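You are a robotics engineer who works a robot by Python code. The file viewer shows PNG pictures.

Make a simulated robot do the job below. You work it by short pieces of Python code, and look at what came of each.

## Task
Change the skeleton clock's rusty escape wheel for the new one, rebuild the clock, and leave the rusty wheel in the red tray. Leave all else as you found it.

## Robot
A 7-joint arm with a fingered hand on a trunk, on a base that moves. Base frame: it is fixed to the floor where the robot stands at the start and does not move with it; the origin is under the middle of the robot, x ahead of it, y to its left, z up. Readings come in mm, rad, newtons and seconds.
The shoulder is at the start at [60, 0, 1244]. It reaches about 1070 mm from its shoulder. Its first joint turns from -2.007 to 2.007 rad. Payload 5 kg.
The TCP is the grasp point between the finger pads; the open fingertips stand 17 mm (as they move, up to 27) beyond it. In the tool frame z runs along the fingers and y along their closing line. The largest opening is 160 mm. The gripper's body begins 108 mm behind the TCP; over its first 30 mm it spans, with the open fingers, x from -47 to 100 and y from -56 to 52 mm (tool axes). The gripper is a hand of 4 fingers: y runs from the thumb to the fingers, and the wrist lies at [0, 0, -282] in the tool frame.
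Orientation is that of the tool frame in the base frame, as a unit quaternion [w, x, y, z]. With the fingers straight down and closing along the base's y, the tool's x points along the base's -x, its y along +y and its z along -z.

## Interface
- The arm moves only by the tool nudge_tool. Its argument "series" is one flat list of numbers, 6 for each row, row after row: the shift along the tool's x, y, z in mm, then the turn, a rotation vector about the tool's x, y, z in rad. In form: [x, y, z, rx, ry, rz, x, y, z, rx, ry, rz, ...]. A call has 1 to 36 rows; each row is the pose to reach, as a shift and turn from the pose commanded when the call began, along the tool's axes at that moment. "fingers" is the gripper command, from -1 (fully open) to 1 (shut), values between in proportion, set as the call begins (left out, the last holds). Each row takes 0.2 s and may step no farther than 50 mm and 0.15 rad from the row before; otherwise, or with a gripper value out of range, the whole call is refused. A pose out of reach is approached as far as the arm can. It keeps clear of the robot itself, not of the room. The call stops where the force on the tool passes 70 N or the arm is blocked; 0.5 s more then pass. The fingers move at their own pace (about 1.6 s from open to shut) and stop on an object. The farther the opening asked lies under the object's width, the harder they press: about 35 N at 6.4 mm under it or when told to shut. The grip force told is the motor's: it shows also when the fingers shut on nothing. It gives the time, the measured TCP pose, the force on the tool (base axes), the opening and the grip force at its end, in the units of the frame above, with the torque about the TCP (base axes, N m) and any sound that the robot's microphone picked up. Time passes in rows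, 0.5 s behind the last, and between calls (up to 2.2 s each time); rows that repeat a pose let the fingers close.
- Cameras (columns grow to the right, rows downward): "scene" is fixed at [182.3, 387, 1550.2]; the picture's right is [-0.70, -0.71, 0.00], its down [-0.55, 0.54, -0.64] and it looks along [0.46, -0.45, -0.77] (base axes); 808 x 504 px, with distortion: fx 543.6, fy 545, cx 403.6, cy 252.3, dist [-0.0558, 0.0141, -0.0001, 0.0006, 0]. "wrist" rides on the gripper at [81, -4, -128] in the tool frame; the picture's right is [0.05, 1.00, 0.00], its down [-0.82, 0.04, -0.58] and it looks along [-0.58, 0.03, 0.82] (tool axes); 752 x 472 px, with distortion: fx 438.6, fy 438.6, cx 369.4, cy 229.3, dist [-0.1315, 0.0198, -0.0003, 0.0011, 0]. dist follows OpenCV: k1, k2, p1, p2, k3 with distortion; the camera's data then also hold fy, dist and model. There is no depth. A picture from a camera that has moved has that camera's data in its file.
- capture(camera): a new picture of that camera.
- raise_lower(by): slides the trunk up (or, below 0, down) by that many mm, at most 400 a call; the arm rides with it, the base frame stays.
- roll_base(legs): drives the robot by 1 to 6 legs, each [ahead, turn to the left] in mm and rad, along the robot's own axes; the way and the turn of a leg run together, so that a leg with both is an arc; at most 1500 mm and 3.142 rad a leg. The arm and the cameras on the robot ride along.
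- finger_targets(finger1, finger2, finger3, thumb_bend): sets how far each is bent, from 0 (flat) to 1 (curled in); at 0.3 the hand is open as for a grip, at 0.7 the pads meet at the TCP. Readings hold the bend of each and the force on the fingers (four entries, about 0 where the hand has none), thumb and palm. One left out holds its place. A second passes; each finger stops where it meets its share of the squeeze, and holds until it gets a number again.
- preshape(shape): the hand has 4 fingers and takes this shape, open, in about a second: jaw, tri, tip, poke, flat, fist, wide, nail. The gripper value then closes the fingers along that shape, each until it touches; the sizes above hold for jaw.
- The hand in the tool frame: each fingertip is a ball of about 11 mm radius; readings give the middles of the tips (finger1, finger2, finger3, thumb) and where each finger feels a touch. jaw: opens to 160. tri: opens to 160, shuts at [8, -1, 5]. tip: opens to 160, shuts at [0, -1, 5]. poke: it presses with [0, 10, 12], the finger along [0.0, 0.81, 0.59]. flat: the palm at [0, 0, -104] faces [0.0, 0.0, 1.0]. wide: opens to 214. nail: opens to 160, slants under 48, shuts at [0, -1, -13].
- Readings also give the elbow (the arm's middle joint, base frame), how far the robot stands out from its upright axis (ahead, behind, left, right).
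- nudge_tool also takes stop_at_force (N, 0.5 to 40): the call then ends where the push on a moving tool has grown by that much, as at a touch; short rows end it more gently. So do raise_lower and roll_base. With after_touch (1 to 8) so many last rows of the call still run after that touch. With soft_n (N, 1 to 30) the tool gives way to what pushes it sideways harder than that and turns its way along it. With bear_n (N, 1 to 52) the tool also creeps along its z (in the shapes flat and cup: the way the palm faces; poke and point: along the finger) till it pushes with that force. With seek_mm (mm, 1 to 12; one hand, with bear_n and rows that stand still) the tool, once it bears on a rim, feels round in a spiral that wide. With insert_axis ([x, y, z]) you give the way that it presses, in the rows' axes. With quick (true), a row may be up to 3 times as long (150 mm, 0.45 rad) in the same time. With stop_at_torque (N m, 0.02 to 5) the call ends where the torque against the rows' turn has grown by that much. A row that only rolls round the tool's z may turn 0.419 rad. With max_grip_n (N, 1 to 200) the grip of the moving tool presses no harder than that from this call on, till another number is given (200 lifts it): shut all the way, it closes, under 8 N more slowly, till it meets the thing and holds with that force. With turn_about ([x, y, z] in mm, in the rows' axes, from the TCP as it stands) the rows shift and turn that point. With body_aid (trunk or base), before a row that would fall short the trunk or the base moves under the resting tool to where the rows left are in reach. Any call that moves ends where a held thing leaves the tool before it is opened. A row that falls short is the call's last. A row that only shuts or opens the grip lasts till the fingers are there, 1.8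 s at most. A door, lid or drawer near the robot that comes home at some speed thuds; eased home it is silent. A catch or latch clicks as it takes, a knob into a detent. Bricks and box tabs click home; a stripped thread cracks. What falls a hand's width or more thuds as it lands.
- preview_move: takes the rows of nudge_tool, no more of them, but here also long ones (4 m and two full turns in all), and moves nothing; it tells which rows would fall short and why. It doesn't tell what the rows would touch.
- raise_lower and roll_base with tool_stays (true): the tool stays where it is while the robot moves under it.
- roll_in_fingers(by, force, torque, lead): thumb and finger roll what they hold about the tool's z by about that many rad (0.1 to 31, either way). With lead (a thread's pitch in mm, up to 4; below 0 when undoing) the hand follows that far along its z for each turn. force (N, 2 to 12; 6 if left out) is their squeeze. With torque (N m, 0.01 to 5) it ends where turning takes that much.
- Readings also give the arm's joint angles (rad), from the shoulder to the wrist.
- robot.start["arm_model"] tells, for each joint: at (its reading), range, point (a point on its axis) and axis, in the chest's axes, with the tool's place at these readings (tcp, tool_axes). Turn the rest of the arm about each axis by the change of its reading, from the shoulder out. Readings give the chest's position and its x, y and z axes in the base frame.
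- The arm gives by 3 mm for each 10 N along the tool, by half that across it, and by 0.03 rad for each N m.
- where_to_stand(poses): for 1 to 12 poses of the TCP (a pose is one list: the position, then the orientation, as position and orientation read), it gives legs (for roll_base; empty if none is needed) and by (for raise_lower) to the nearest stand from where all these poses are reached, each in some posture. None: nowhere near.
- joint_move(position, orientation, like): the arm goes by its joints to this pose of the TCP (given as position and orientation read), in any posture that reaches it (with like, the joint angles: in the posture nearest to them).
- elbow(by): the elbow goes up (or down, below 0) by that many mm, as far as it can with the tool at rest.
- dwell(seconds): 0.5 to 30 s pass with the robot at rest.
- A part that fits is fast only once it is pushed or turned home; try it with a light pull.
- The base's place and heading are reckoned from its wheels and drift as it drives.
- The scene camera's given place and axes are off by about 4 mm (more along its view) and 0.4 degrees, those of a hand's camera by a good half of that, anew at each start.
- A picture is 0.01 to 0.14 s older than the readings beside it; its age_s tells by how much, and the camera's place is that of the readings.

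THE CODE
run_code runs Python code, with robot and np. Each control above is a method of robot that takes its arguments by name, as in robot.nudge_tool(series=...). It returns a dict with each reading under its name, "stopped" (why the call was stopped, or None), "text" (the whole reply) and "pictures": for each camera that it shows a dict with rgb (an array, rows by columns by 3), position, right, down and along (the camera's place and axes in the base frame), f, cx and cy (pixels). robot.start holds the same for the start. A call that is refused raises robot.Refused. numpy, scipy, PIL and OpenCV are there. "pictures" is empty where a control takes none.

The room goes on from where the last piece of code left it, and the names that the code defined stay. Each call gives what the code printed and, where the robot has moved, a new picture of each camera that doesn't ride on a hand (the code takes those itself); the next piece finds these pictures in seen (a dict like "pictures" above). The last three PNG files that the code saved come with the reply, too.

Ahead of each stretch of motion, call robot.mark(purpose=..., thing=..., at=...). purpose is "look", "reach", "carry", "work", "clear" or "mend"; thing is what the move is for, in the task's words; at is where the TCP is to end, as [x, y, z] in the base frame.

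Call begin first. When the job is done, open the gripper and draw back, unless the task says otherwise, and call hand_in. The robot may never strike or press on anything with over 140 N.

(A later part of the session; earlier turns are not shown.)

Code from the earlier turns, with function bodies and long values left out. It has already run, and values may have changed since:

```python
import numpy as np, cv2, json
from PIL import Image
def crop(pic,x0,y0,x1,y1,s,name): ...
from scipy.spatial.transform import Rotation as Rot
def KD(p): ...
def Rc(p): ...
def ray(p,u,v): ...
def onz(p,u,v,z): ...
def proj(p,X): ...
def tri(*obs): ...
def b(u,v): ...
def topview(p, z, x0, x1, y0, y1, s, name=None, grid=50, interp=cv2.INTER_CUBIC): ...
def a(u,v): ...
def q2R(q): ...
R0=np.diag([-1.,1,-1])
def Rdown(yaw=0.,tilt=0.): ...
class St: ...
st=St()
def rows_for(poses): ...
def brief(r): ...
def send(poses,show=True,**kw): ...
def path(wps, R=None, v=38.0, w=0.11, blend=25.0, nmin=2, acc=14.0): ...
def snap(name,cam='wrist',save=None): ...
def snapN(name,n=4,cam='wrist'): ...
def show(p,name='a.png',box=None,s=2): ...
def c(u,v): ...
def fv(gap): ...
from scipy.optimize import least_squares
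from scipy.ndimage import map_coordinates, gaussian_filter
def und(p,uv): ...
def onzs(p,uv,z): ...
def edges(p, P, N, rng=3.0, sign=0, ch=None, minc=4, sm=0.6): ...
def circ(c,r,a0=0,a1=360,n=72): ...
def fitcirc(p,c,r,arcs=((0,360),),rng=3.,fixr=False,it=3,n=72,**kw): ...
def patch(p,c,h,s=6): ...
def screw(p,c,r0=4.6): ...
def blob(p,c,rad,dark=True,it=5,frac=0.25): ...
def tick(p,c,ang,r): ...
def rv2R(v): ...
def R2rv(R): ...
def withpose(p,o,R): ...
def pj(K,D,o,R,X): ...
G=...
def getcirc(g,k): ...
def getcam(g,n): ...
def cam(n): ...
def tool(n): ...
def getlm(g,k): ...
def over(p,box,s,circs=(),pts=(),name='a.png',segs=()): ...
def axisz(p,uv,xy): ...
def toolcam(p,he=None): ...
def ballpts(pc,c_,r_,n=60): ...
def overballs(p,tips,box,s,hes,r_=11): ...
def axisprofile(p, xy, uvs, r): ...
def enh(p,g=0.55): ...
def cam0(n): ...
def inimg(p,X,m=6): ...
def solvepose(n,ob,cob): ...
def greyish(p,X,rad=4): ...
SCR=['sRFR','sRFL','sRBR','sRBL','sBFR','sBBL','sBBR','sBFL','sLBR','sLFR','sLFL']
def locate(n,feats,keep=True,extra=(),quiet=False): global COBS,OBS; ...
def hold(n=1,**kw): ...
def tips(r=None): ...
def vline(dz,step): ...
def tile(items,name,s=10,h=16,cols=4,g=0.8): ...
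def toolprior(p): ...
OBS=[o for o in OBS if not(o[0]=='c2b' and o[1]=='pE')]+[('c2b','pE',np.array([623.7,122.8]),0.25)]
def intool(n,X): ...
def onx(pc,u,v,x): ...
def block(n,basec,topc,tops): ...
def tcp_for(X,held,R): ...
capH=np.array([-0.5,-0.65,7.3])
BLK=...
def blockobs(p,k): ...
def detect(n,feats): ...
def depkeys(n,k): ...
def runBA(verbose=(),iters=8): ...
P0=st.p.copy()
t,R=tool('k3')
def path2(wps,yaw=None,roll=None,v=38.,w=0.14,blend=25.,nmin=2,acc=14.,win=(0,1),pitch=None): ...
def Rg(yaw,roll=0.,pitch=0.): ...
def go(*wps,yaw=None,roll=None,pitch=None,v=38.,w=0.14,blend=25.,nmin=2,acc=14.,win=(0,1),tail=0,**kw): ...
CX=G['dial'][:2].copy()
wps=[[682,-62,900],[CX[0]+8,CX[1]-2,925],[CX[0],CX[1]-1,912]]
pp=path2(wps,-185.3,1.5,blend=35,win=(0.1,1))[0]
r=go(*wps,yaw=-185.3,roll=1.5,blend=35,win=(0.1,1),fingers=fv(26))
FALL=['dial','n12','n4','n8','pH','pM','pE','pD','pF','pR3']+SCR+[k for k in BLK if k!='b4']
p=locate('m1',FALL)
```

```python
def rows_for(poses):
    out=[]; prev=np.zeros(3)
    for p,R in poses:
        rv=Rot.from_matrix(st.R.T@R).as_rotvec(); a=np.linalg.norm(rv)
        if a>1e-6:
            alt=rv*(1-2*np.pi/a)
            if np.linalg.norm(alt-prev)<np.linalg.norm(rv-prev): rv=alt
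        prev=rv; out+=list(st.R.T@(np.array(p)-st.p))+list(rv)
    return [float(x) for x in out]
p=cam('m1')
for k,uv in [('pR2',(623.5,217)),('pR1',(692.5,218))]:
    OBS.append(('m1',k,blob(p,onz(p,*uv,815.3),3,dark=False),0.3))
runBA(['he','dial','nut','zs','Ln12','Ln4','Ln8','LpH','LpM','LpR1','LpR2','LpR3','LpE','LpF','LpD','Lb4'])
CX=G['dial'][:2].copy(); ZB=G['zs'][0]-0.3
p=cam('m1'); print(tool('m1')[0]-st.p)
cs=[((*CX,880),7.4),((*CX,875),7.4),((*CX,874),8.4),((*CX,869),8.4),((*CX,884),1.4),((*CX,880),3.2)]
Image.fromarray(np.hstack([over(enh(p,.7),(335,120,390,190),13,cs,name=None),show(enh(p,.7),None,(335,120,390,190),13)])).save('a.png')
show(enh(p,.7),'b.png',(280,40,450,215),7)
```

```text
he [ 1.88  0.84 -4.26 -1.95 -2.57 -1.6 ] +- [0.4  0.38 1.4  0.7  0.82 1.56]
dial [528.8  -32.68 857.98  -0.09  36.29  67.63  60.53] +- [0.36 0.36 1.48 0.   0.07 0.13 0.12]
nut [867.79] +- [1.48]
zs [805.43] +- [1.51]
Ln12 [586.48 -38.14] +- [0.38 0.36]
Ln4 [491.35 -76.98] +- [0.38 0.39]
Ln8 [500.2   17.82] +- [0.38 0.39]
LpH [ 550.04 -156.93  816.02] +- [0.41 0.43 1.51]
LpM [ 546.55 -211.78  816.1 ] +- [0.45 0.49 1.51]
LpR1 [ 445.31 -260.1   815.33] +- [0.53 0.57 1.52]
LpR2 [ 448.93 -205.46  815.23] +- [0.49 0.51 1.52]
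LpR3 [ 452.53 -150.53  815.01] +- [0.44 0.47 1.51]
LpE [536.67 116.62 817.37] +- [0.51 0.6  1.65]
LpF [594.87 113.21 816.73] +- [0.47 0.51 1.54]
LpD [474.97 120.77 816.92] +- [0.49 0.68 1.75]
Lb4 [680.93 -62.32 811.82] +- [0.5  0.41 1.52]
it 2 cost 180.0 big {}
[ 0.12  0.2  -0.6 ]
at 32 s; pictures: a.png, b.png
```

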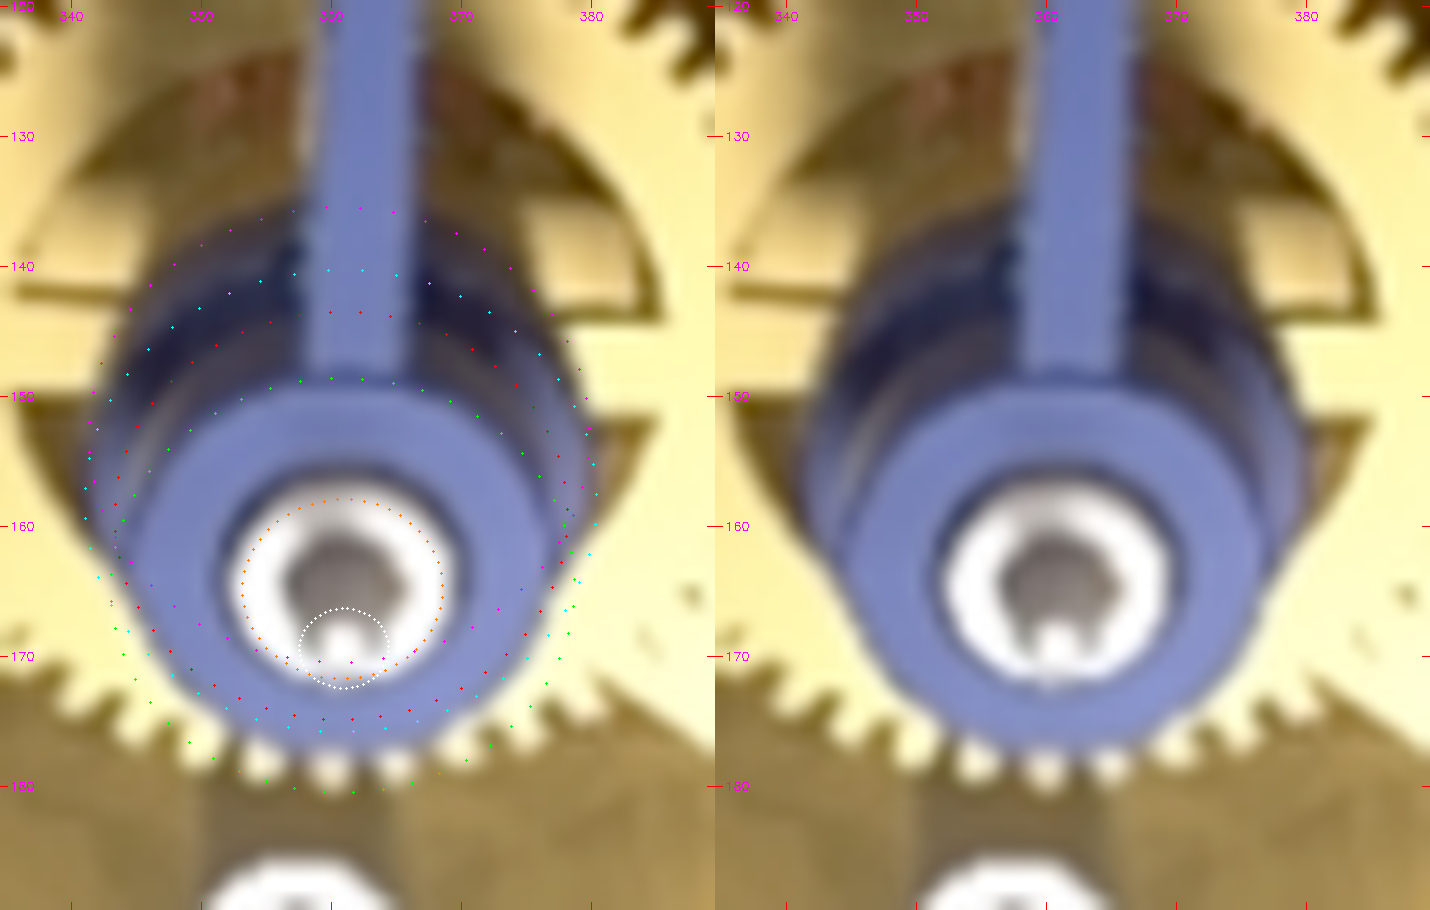

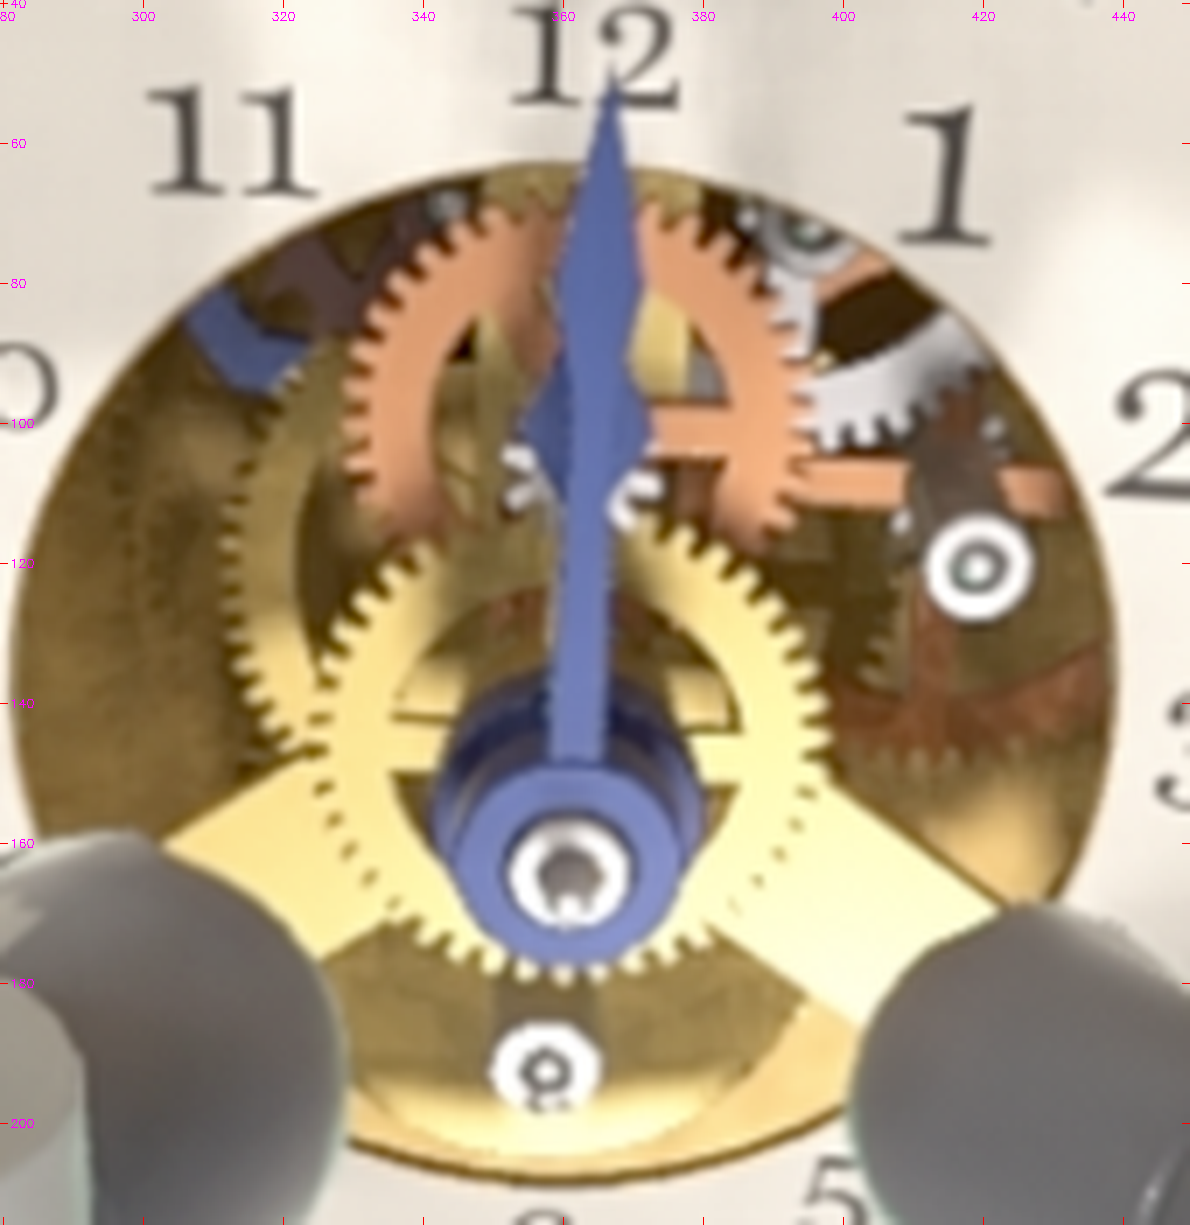

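```python
def fitball(p,c0,r0,a0,a1,freex=False):
    pc=toolcam(p); c_=np.array(c0,float); r_=r0; im=p['rgb'].astype(float)
    for it in range(4):
        U=ballpts(pc,c_,r_,180); m=U.mean(0); ang=np.degrees(np.arctan2(U[:,1]-m[1],U[:,0]-m[0])); sel=((ang-a0)%360)<((a1-a0)%360); U=U[sel]
        nn=(U-m)/np.linalg.norm(U-m,axis=1)[:,None]; s=np.arange(-5,5.01,.25) if it<2 else np.arange(-2.5,2.51,.25); Q=U[:,None]+s[None,:,None]*nn[:,None]
        pr=np.stack([map_coordinates(im[...,k],[Q[...,1],Q[...,0]],order=1) for k in range(3)],-1); ch=pr[...,0]-pr[...,2]+0.3*pr.mean(-1)
        g=ch[:,4:]-ch[:,:-4]; E=U+nn*s[2:-2][g.argmax(1)][:,None]
        d=und(pc,E)@Rc(pc).T; d/=np.linalg.norm(d,axis=1)[:,None]
        def f(x):
            v=np.array([0,x[0],x[1]])-pc['position']; return np.linalg.norm(np.cross(d,v),axis=1)-x[2]
        so=least_squares(f,[c_[1],c_[2],r_],loss='cauchy',f_scale=0.2); c_=np.array([0,so.x[0],so.x[1]]); r_=so.x[2]
    return c_,round(r_,2),round(float(np.std(f(so.x))),2)
for n in ['k4','m1','c4']:
    p=st.pics[n]; ft=p['read']['fingertips']
    print(n,p['read']['finger_gap'],ft[1],ft[3],'finger',fitball(p,[0,p['read']['finger_gap']/2+9,4.5],11,125,275),'thumb',fitball(p,[0,-p['read']['finger_gap']/2-14,3.3],12.5,-95,45))
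p=st.pics['k4']; f_=fitball(p,[0,21,4.5],11,125,275); t_=fitball(p,[0,-26,3.3],12.5,-95,45)
Image.fromarray(np.hstack([overballs(enh(p),[t_[0]],(240,140,350,260),6,[G['he']],t_[1]),overballs(enh(p),[f_[0]],(380,140,490,260),6,[G['he']],f_[1])])).save('a.png')
```

```text
k4 24.6 [0.2, 16.9, 3.9] [0.3, -24.0, 3.1] finger (array([ 0.  , 21.34,  6.03]), np.float64(9.85), 0.17) thumb (array([  0.  , -27.01,   4.3 ]), np.float64(12.33), 0.16)
m1 25.8 [-0.4, 23.8, 5.1] [0.4, -25.3, 3.9] finger (array([ 0.  , 23.67,  6.21]), np.float64(10.34), 0.2) thumb (array([  0.  , -25.56,   4.13]), np.float64(12.51), 0.14)
c4 27.4 [-0.4, 23.5, 5.6] [0.9, -24.5, 3.4] finger (array([ 0.  , 22.99,  3.52]), np.float64(11.14), 0.42) thumb (array([  0.  , -24.39,   4.09]), np.float64(11.29), 0.38)
at 32 s; pictures: a.png
```

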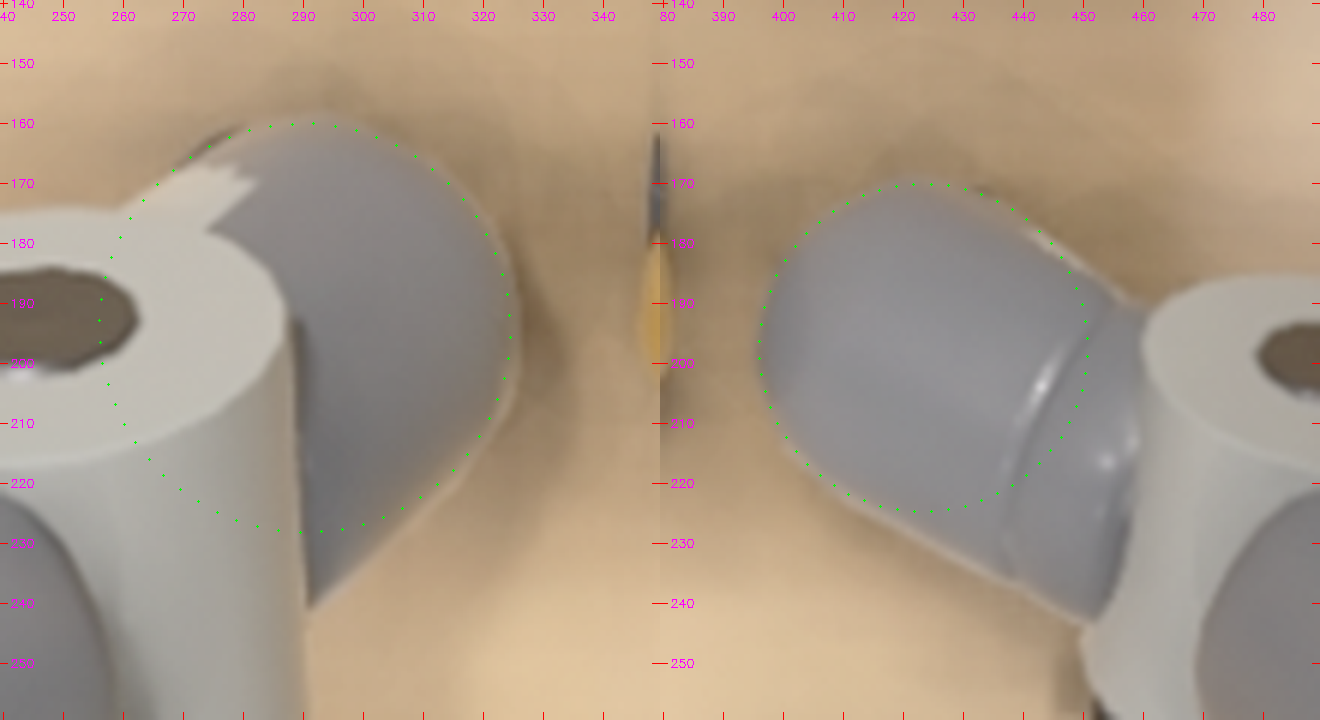

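```python
def err(n): return tool(n)[0]-st.pics[n]['cmd'][0]
tg=tcp_for([*CX,879],[0,-0.7,6.6],st.R); print(tg)
r=go(tg-np.r_[err('m1')[:2],0],nmin=4,tail=1)
p=snapN('m2'); p=locate('m2',FALL); print('hub top in tool',intool('m2',[*CX,879])); show(enh(p,.7),'a.png',(280,60,450,250),6)
```

```text
[528.75 -33.2  885.62]
t 33.0 stop None | pos [528.8, -33.5, 885.6] cmd [528.63 -33.4  885.62] d [ 0.17 -0.1  -0.02] drot [ 0. -1. -4.] | F [-0.5, 0.4, -1.0] T [-0.02, 0.02, -0.02] gap 25.8 gf 0.1 ff [0.1, 0.1, 0.0, 0.1, 0.0, 0.0]
    joints allow a turn about the tool's z of: [2.793, -5.236]
m2 tool [529.06 -34.13 885.14] -cmd [ 0.43 -0.73 -0.48] rot [ 1.31 -0.31 -2.9 ] sd [0.04 0.03 0.06] | used {'t1': 1.1, 't2': 0.2, 't3': 0.2, 't5': 0.0, 't6': 0.3, 't9': 0.1, 't10': 0.4, 't11': 0.3, 'n12': 0.1, 'pM': 0.2, 'pF': 0.3, 'pR3': 0.2, 'bS': 0.3, 'dial_i': 0.3, 'dial_o': 0.2} bad ['pH', 'pD']
hub top in tool [-0.4  -1.57  6.1 ]
at 33 s; pictures: scene, a.png
```

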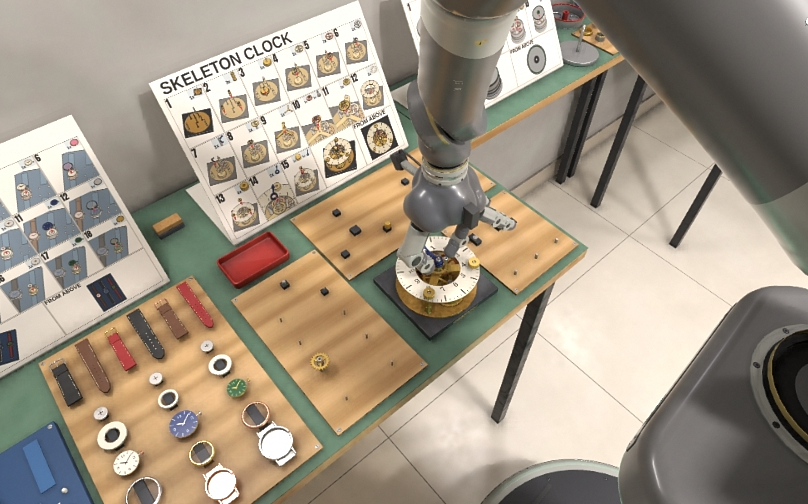

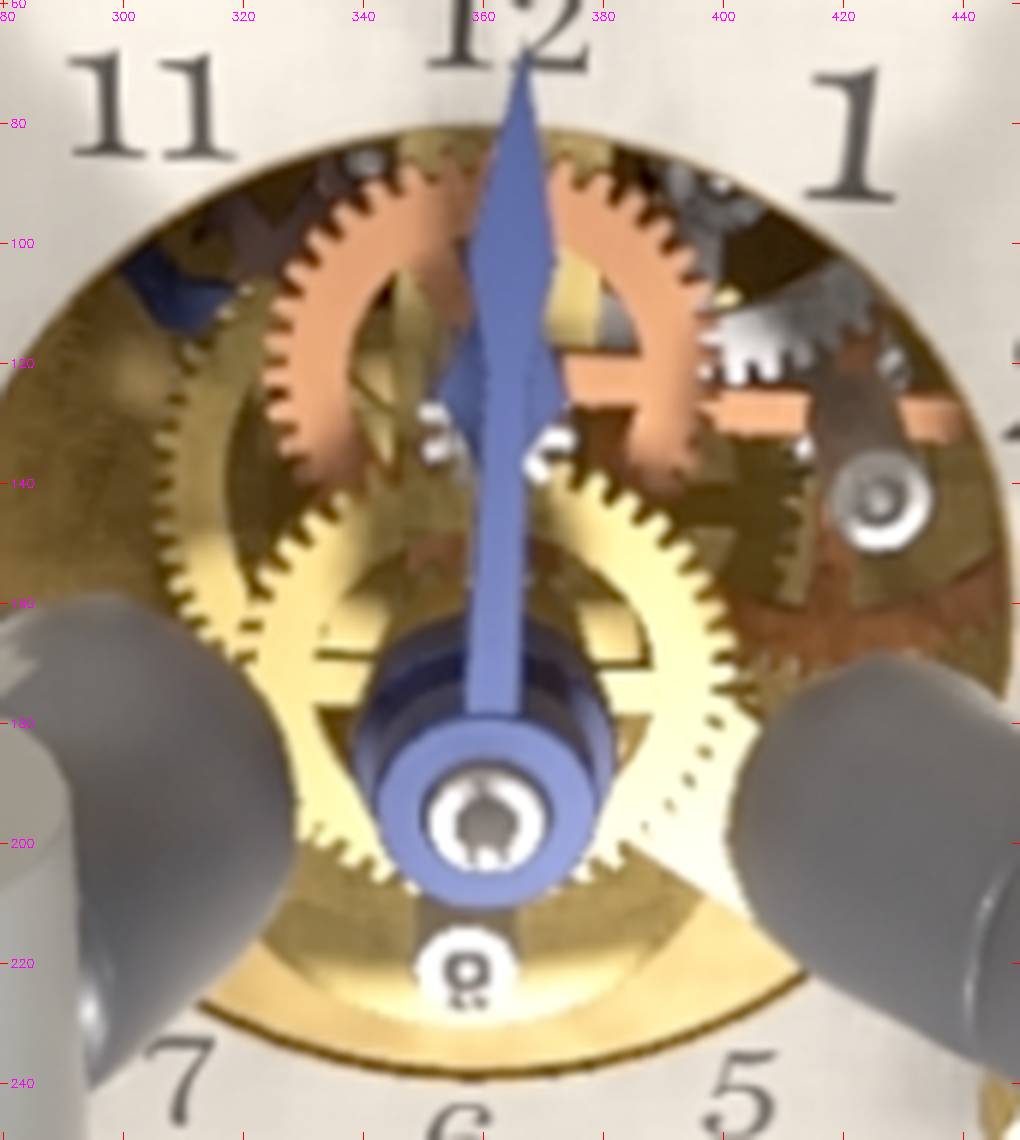

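```python
P=st.p+[-0.3,0.7,0.3]
r=send([(P,st.R)]*2,fingers=1,max_grip_n=12); r=hold(1) if r['grasp_force']<9 else r; print(tips())
p=snapN('m3'); p=locate('m3',FALL); print('hub top in tool',intool('m3',[*CX,879])); show(enh(p,.7),'a.png',(280,60,450,250),6)
```

```text
t 34.7 stop None | pos [528.1, -33.1, 884.7] cmd [528.33 -32.7  885.92] d [-0.23 -0.4  -1.22] drot [ 0. -3. -3.] | F [0.5, 0.0, -0.2] T [0.04, 0.03, 0.0] gap 10.3 gf 11.7 ff [0.0, 10.1, 0.1, 0.0, 10.4, 0.1]
    touch: [-, [0.3, 6.4, 6.6], -, [0.2, -6.9, 5.9]] / joints allow a turn about the tool's z of: [2.793, -5.236]
([0.2, 14.6, 5.9], [-0.2, -17.8, 4.1])
m3 tool [528.31 -33.4  884.72] -cmd [-0.01 -0.7  -1.2 ] rot [ 1.72 -1.77 -2.98] sd [0.04 0.03 0.05] | used {'t1': 0.4, 't2': 0.6, 't3': 0.2, 't5': 0.1, 't6': 0.1, 't9': 0.2, 't10': 0.7, 't11': 0.7, 'n12': 0.1, 'pH': 0.3, 'pM': 0.2, 'pF': 0.3, 'pR3': 0.3, 'bS': 0.3, 'dial_i': 0.3, 'dial_o': 0.2} bad []
hub top in tool [ 0.4 -0.9  5.7]
at 35 s; pictures: scene, a.png
```

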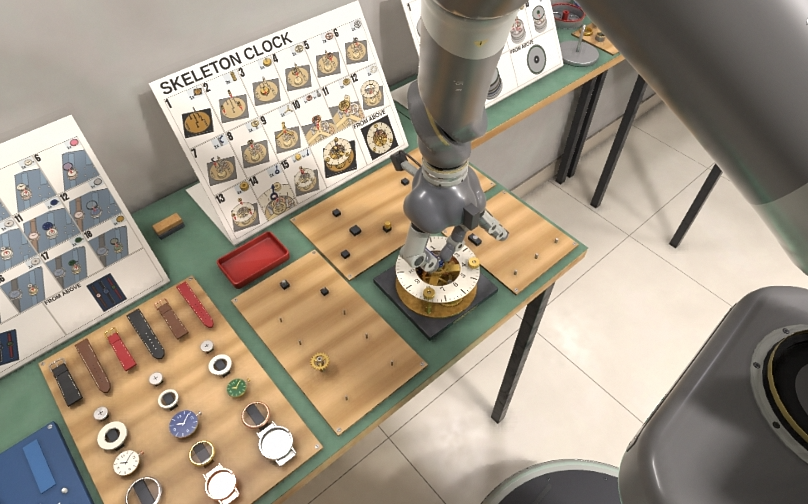

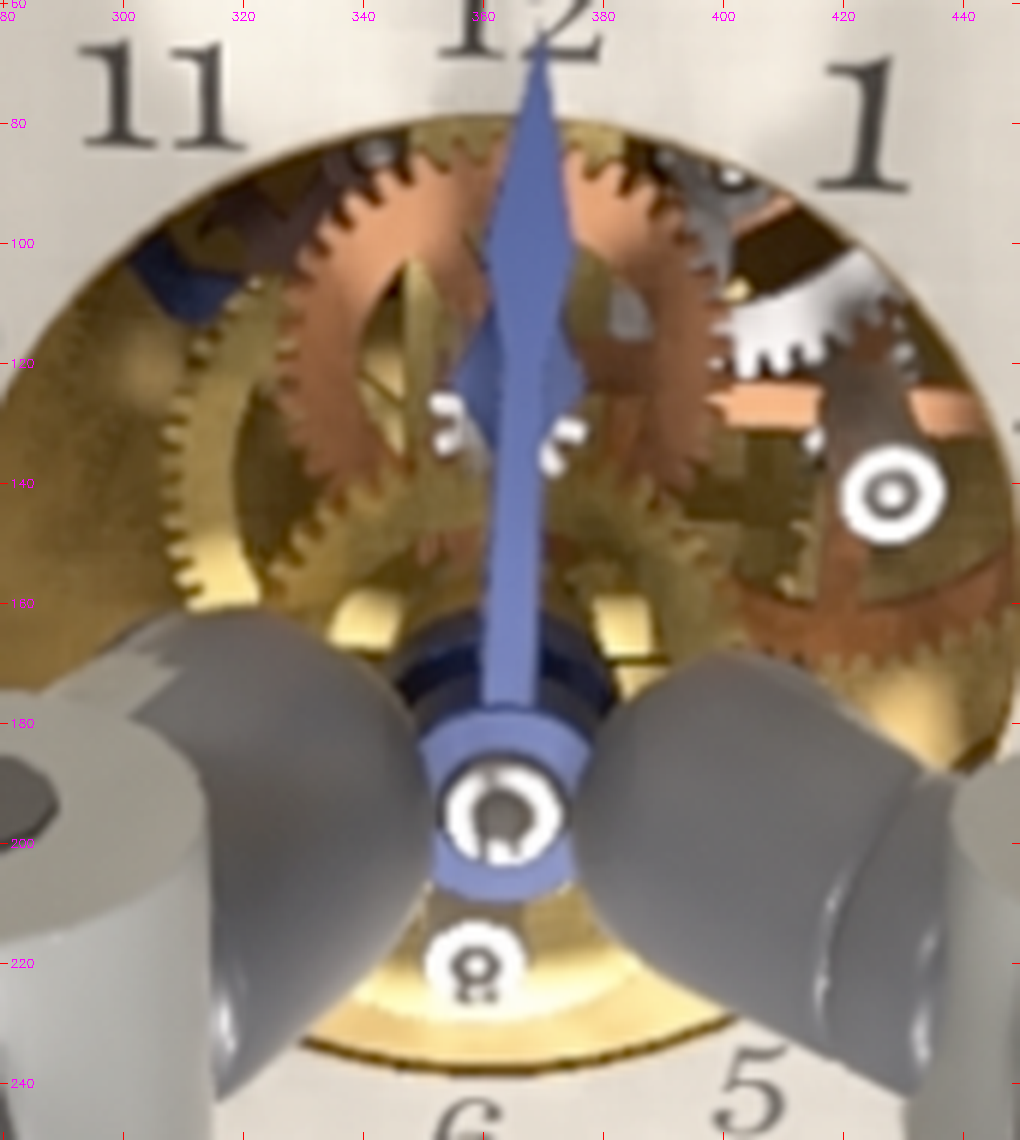

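```python
def pull(dzs,**kw):
    P0=st.p.copy(); r=send([(P0+[0,0,z],st.R) for z in dzs],**kw); return r
robot.mark(purpose='work',thing="the clock's minute hand (pull off)",at=list(st.p+[0,0,17]))
r=pull([0.8,1.8,3,4.5,6.5,9,12,15,17],stop_at_force=18)
p=snapN('m4'); p=locate('m4',FALL); show(enh(p,.7),'a.png',(280,40,450,230),6)
```

```text
t 37.0 stop None | pos [527.1, -31.4, 901.7] cmd [528.33 -32.7  902.92] d [-1.23  1.3  -1.22] drot [ 0. -3. -3.] | F [1.4, 0.3, 0.7] T [-0.02, 0.0, -0.01] gap 10.4 gf 12.3 ff [0.0, 9.8, 0.0, 0.0, 9.8, 0.0]
    touch: [-, [0.4, 5.8, 5.7], -, [0.8, -7.1, 7.2]] / joints allow a turn about the tool's z of: [2.793, -5.236]
m4 tool [527.8  -31.94 902.73] -cmd [-0.53  0.77 -0.19] rot [ 1.14 -2.   -2.89] sd [0.05 0.04 0.06] | used {'t1': 0.3, 't2': 0.8, 't3': 0.2, 't6': 0.1, 't9': 0.1, 't10': 0.3, 't11': 0.3, 'n12': 0.1, 'pH': 0.4, 'pM': 0.1, 'pF': 0.2, 'pR3': 0.3, 'bS': 0.3, 'dial_i': 0.2, 'dial_o': 0.1} bad ['pD']
at 37 s; pictures: scene, a.png
```

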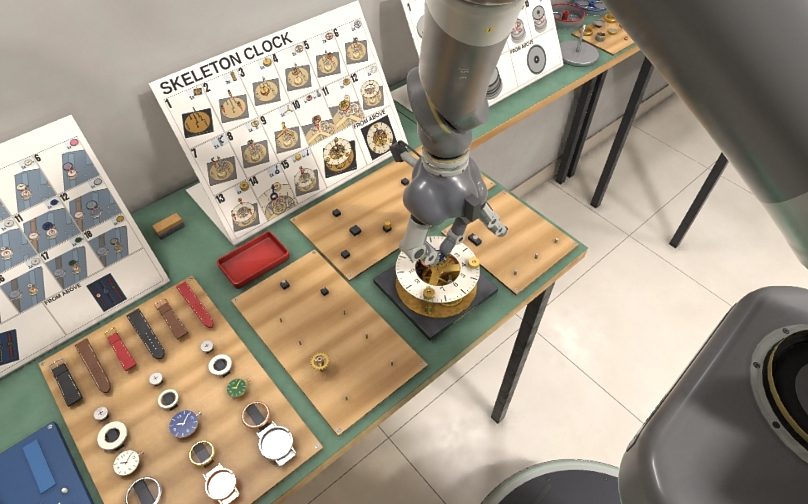

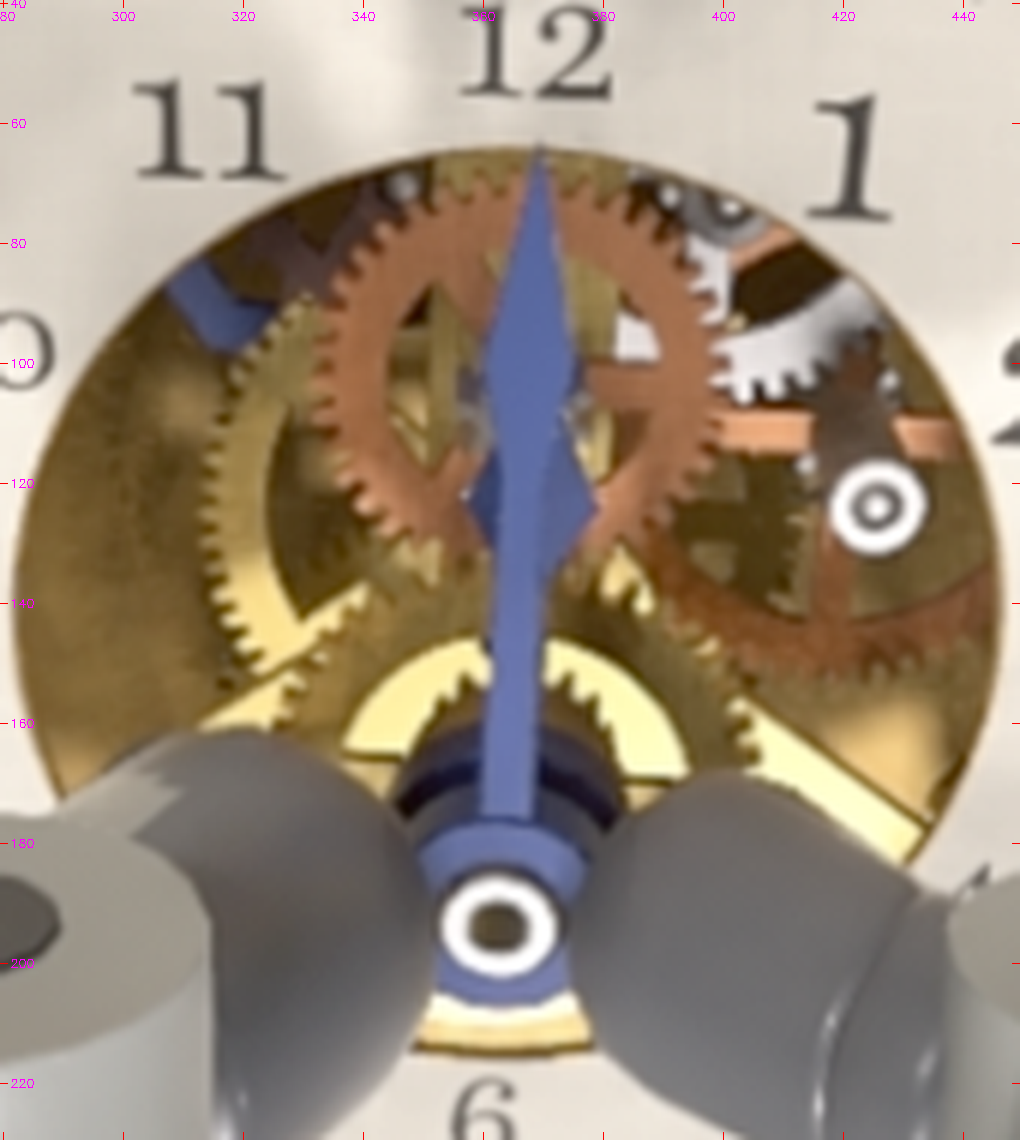

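```python
robot.mark(purpose='carry',thing="the clock's hands with the hour wheel and cannon pinion",at=[660,195,836])
P0=st.p.copy()
r=send([(P0+[0.3*min(1,z/4),-1.0*min(1,z/4),z],st.R) for z in [1.5,4,7.5,11.5,15.5,19.5,23,25]],stop_at_force=6)
p=snapN('m5'); p=locate('m5',FALL); show(enh(p,.7),'a.png',(280,40,450,230),6)
S=snapN('s3',6,'scene'); show(enh(S,.8),'b.png',(400,215,480,295),12)
sc=withpose(st.pics['s1'],*getcam(G,'s0'))
for nm,uv in {'A':b(244,765),'B':b(321,856),'C':b(506,1078),'D':b(688,940),'E':b(587,831),'F':b(497,735)}.items(): print(nm,onz(sc,*uv,ZB+1))
```

```text
t 38.8 stop stopped in row 7: the held thing left the tool; the commanded pose is now the measured one | pos [528.2, -32.9, 919.0] cmd [528.63 -33.7  927.92] d [-0.43  0.8  -8.92] drot [ 0. -1. -4.] | F [0.3, 0.1, 0.2] T [0.05, 0.02, 0.0] gap 0.0 gf 7.0 ff [0.1, 0.0, 0.0, 0.0, 0.0, 0.0]
    joints allow a turn about the tool's z of: [2.967, -5.061] / stopped in row 7: the held thing left the tool; the commanded pose is now the measured one
m5 tool [528.03 -33.68 919.26] -cmd [-0.59  0.03 -8.65] rot [ 0.27 -0.68 -3.17] sd [0.08 0.07 0.08] | used {'t1': 0.4, 't2': 0.1, 't3': 0.3, 't6': 0.4, 't9': 0.3, 't10': 0.1, 'pH': 0.5, 'pM': 0.1, 'pR3': 0.3, 'sRFL': 0.9, 'dial_i': 0.2, 'dial_o': 0.2} bad ['n4', 'n8']
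A [655.32 195.6  806.13]
B [600.58 198.87 806.13]
C [480.58 207.11 806.13]
D [474.87 121.32 806.13]
E [536.82 116.96 806.13]
F [595.46 113.23 806.13]
at 39 s; pictures: scene, a.png, b.png
```

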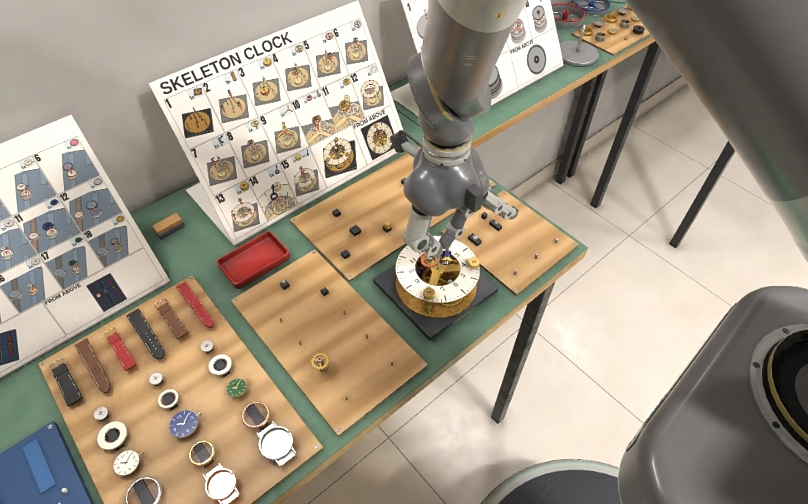

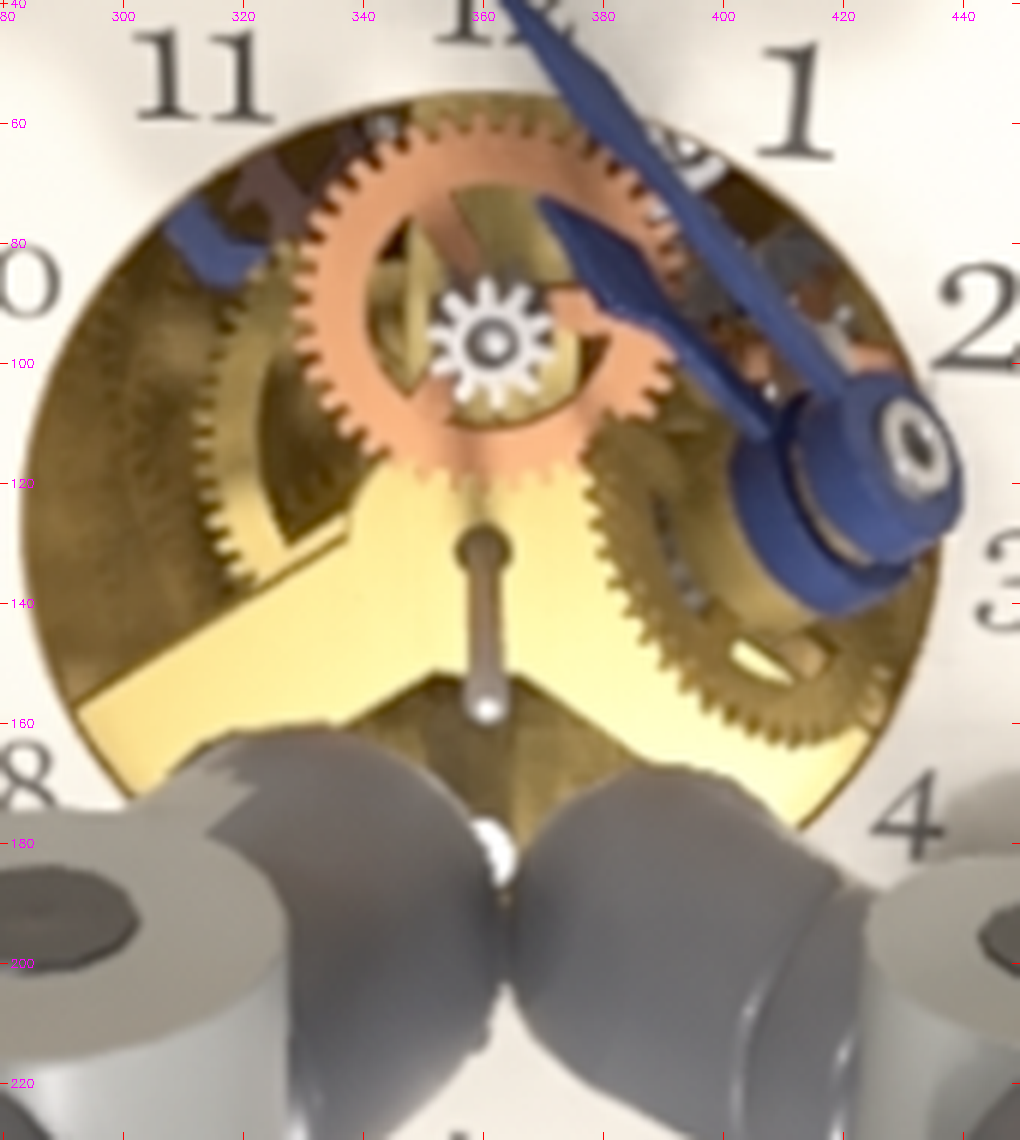

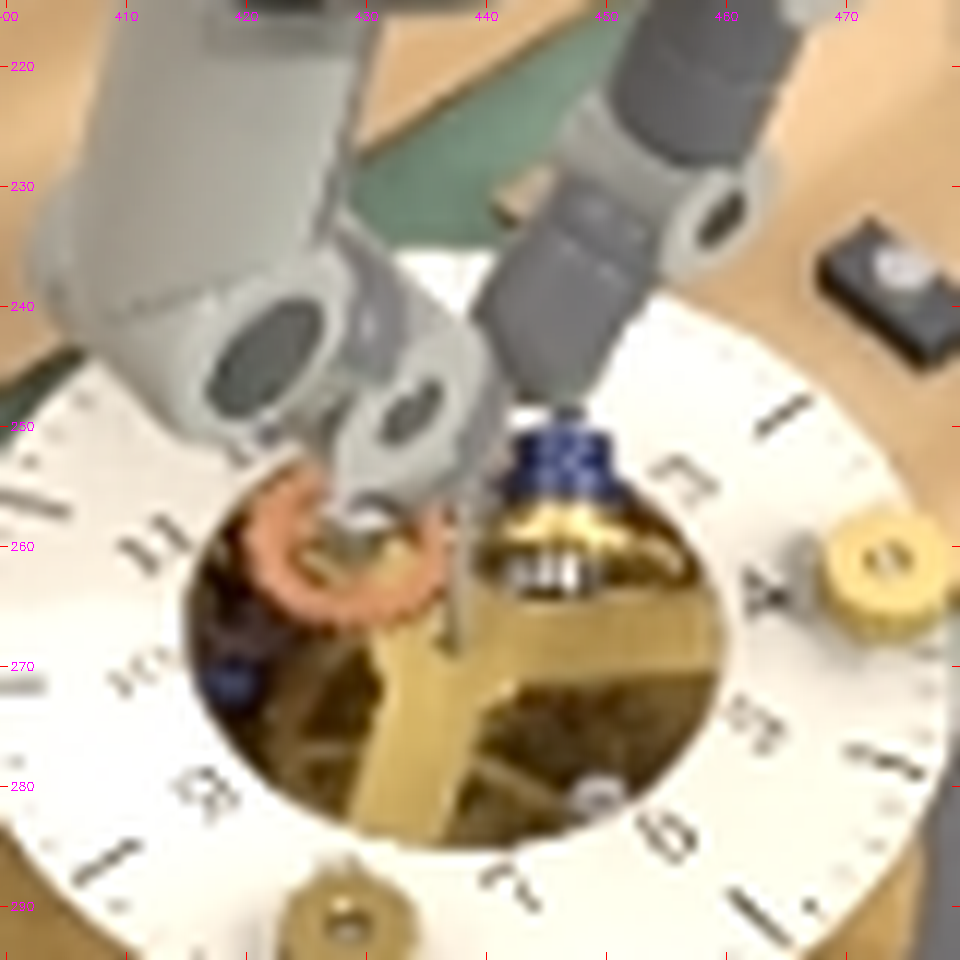

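```python
st.p=np.array([528.1,-33.4,919.1])
p=snapN('m6',6); p=locate('m6',['dial','pH','pM','pR3','pF','pE','bS','n12'])
print('diff',np.abs(st.pics['m6']['rgb'].astype(float)-st.pics['m5']['rgb'])[40:170,350:450].max())
print('arbor base',axisz(p,(360,131),CX),'top',axisz(p,(360.5,157.3),CX))
show(enh(p,.6),'a.png',(345,25,455,175),9)
S=snapN('s4',12,'scene'); sc=withpose(S,*getcam(G,'s0')); show(enh(S,.7),'b.png',(425,238,470,280),24)
show(p,'c.png')
```

```text
m6 tool [528.02 -33.68 919.26] -cmd [-0.08 -0.28  0.16] rot [ 0.22 -0.86 -2.95] sd [0.08 0.07 0.08] | used {'t1': 0.4, 't2': 0.1, 't3': 0.3, 't6': 0.4, 't9': 0.3, 't10': 0.1, 'pH': 0.5, 'pM': 0.2, 'pR3': 0.3, 'dial_i': 0.2, 'dial_o': 0.2} bad []
diff 3.0
arbor base (np.float64(855.36314040511), np.float64(0.014881115607062298), np.float64(212.4845747919859)) top (np.float64(883.6173777022769), np.float64(0.08135393253416848), np.float64(186.75467077002313))
at 39 s; pictures: a.png, b.png, c.png
```

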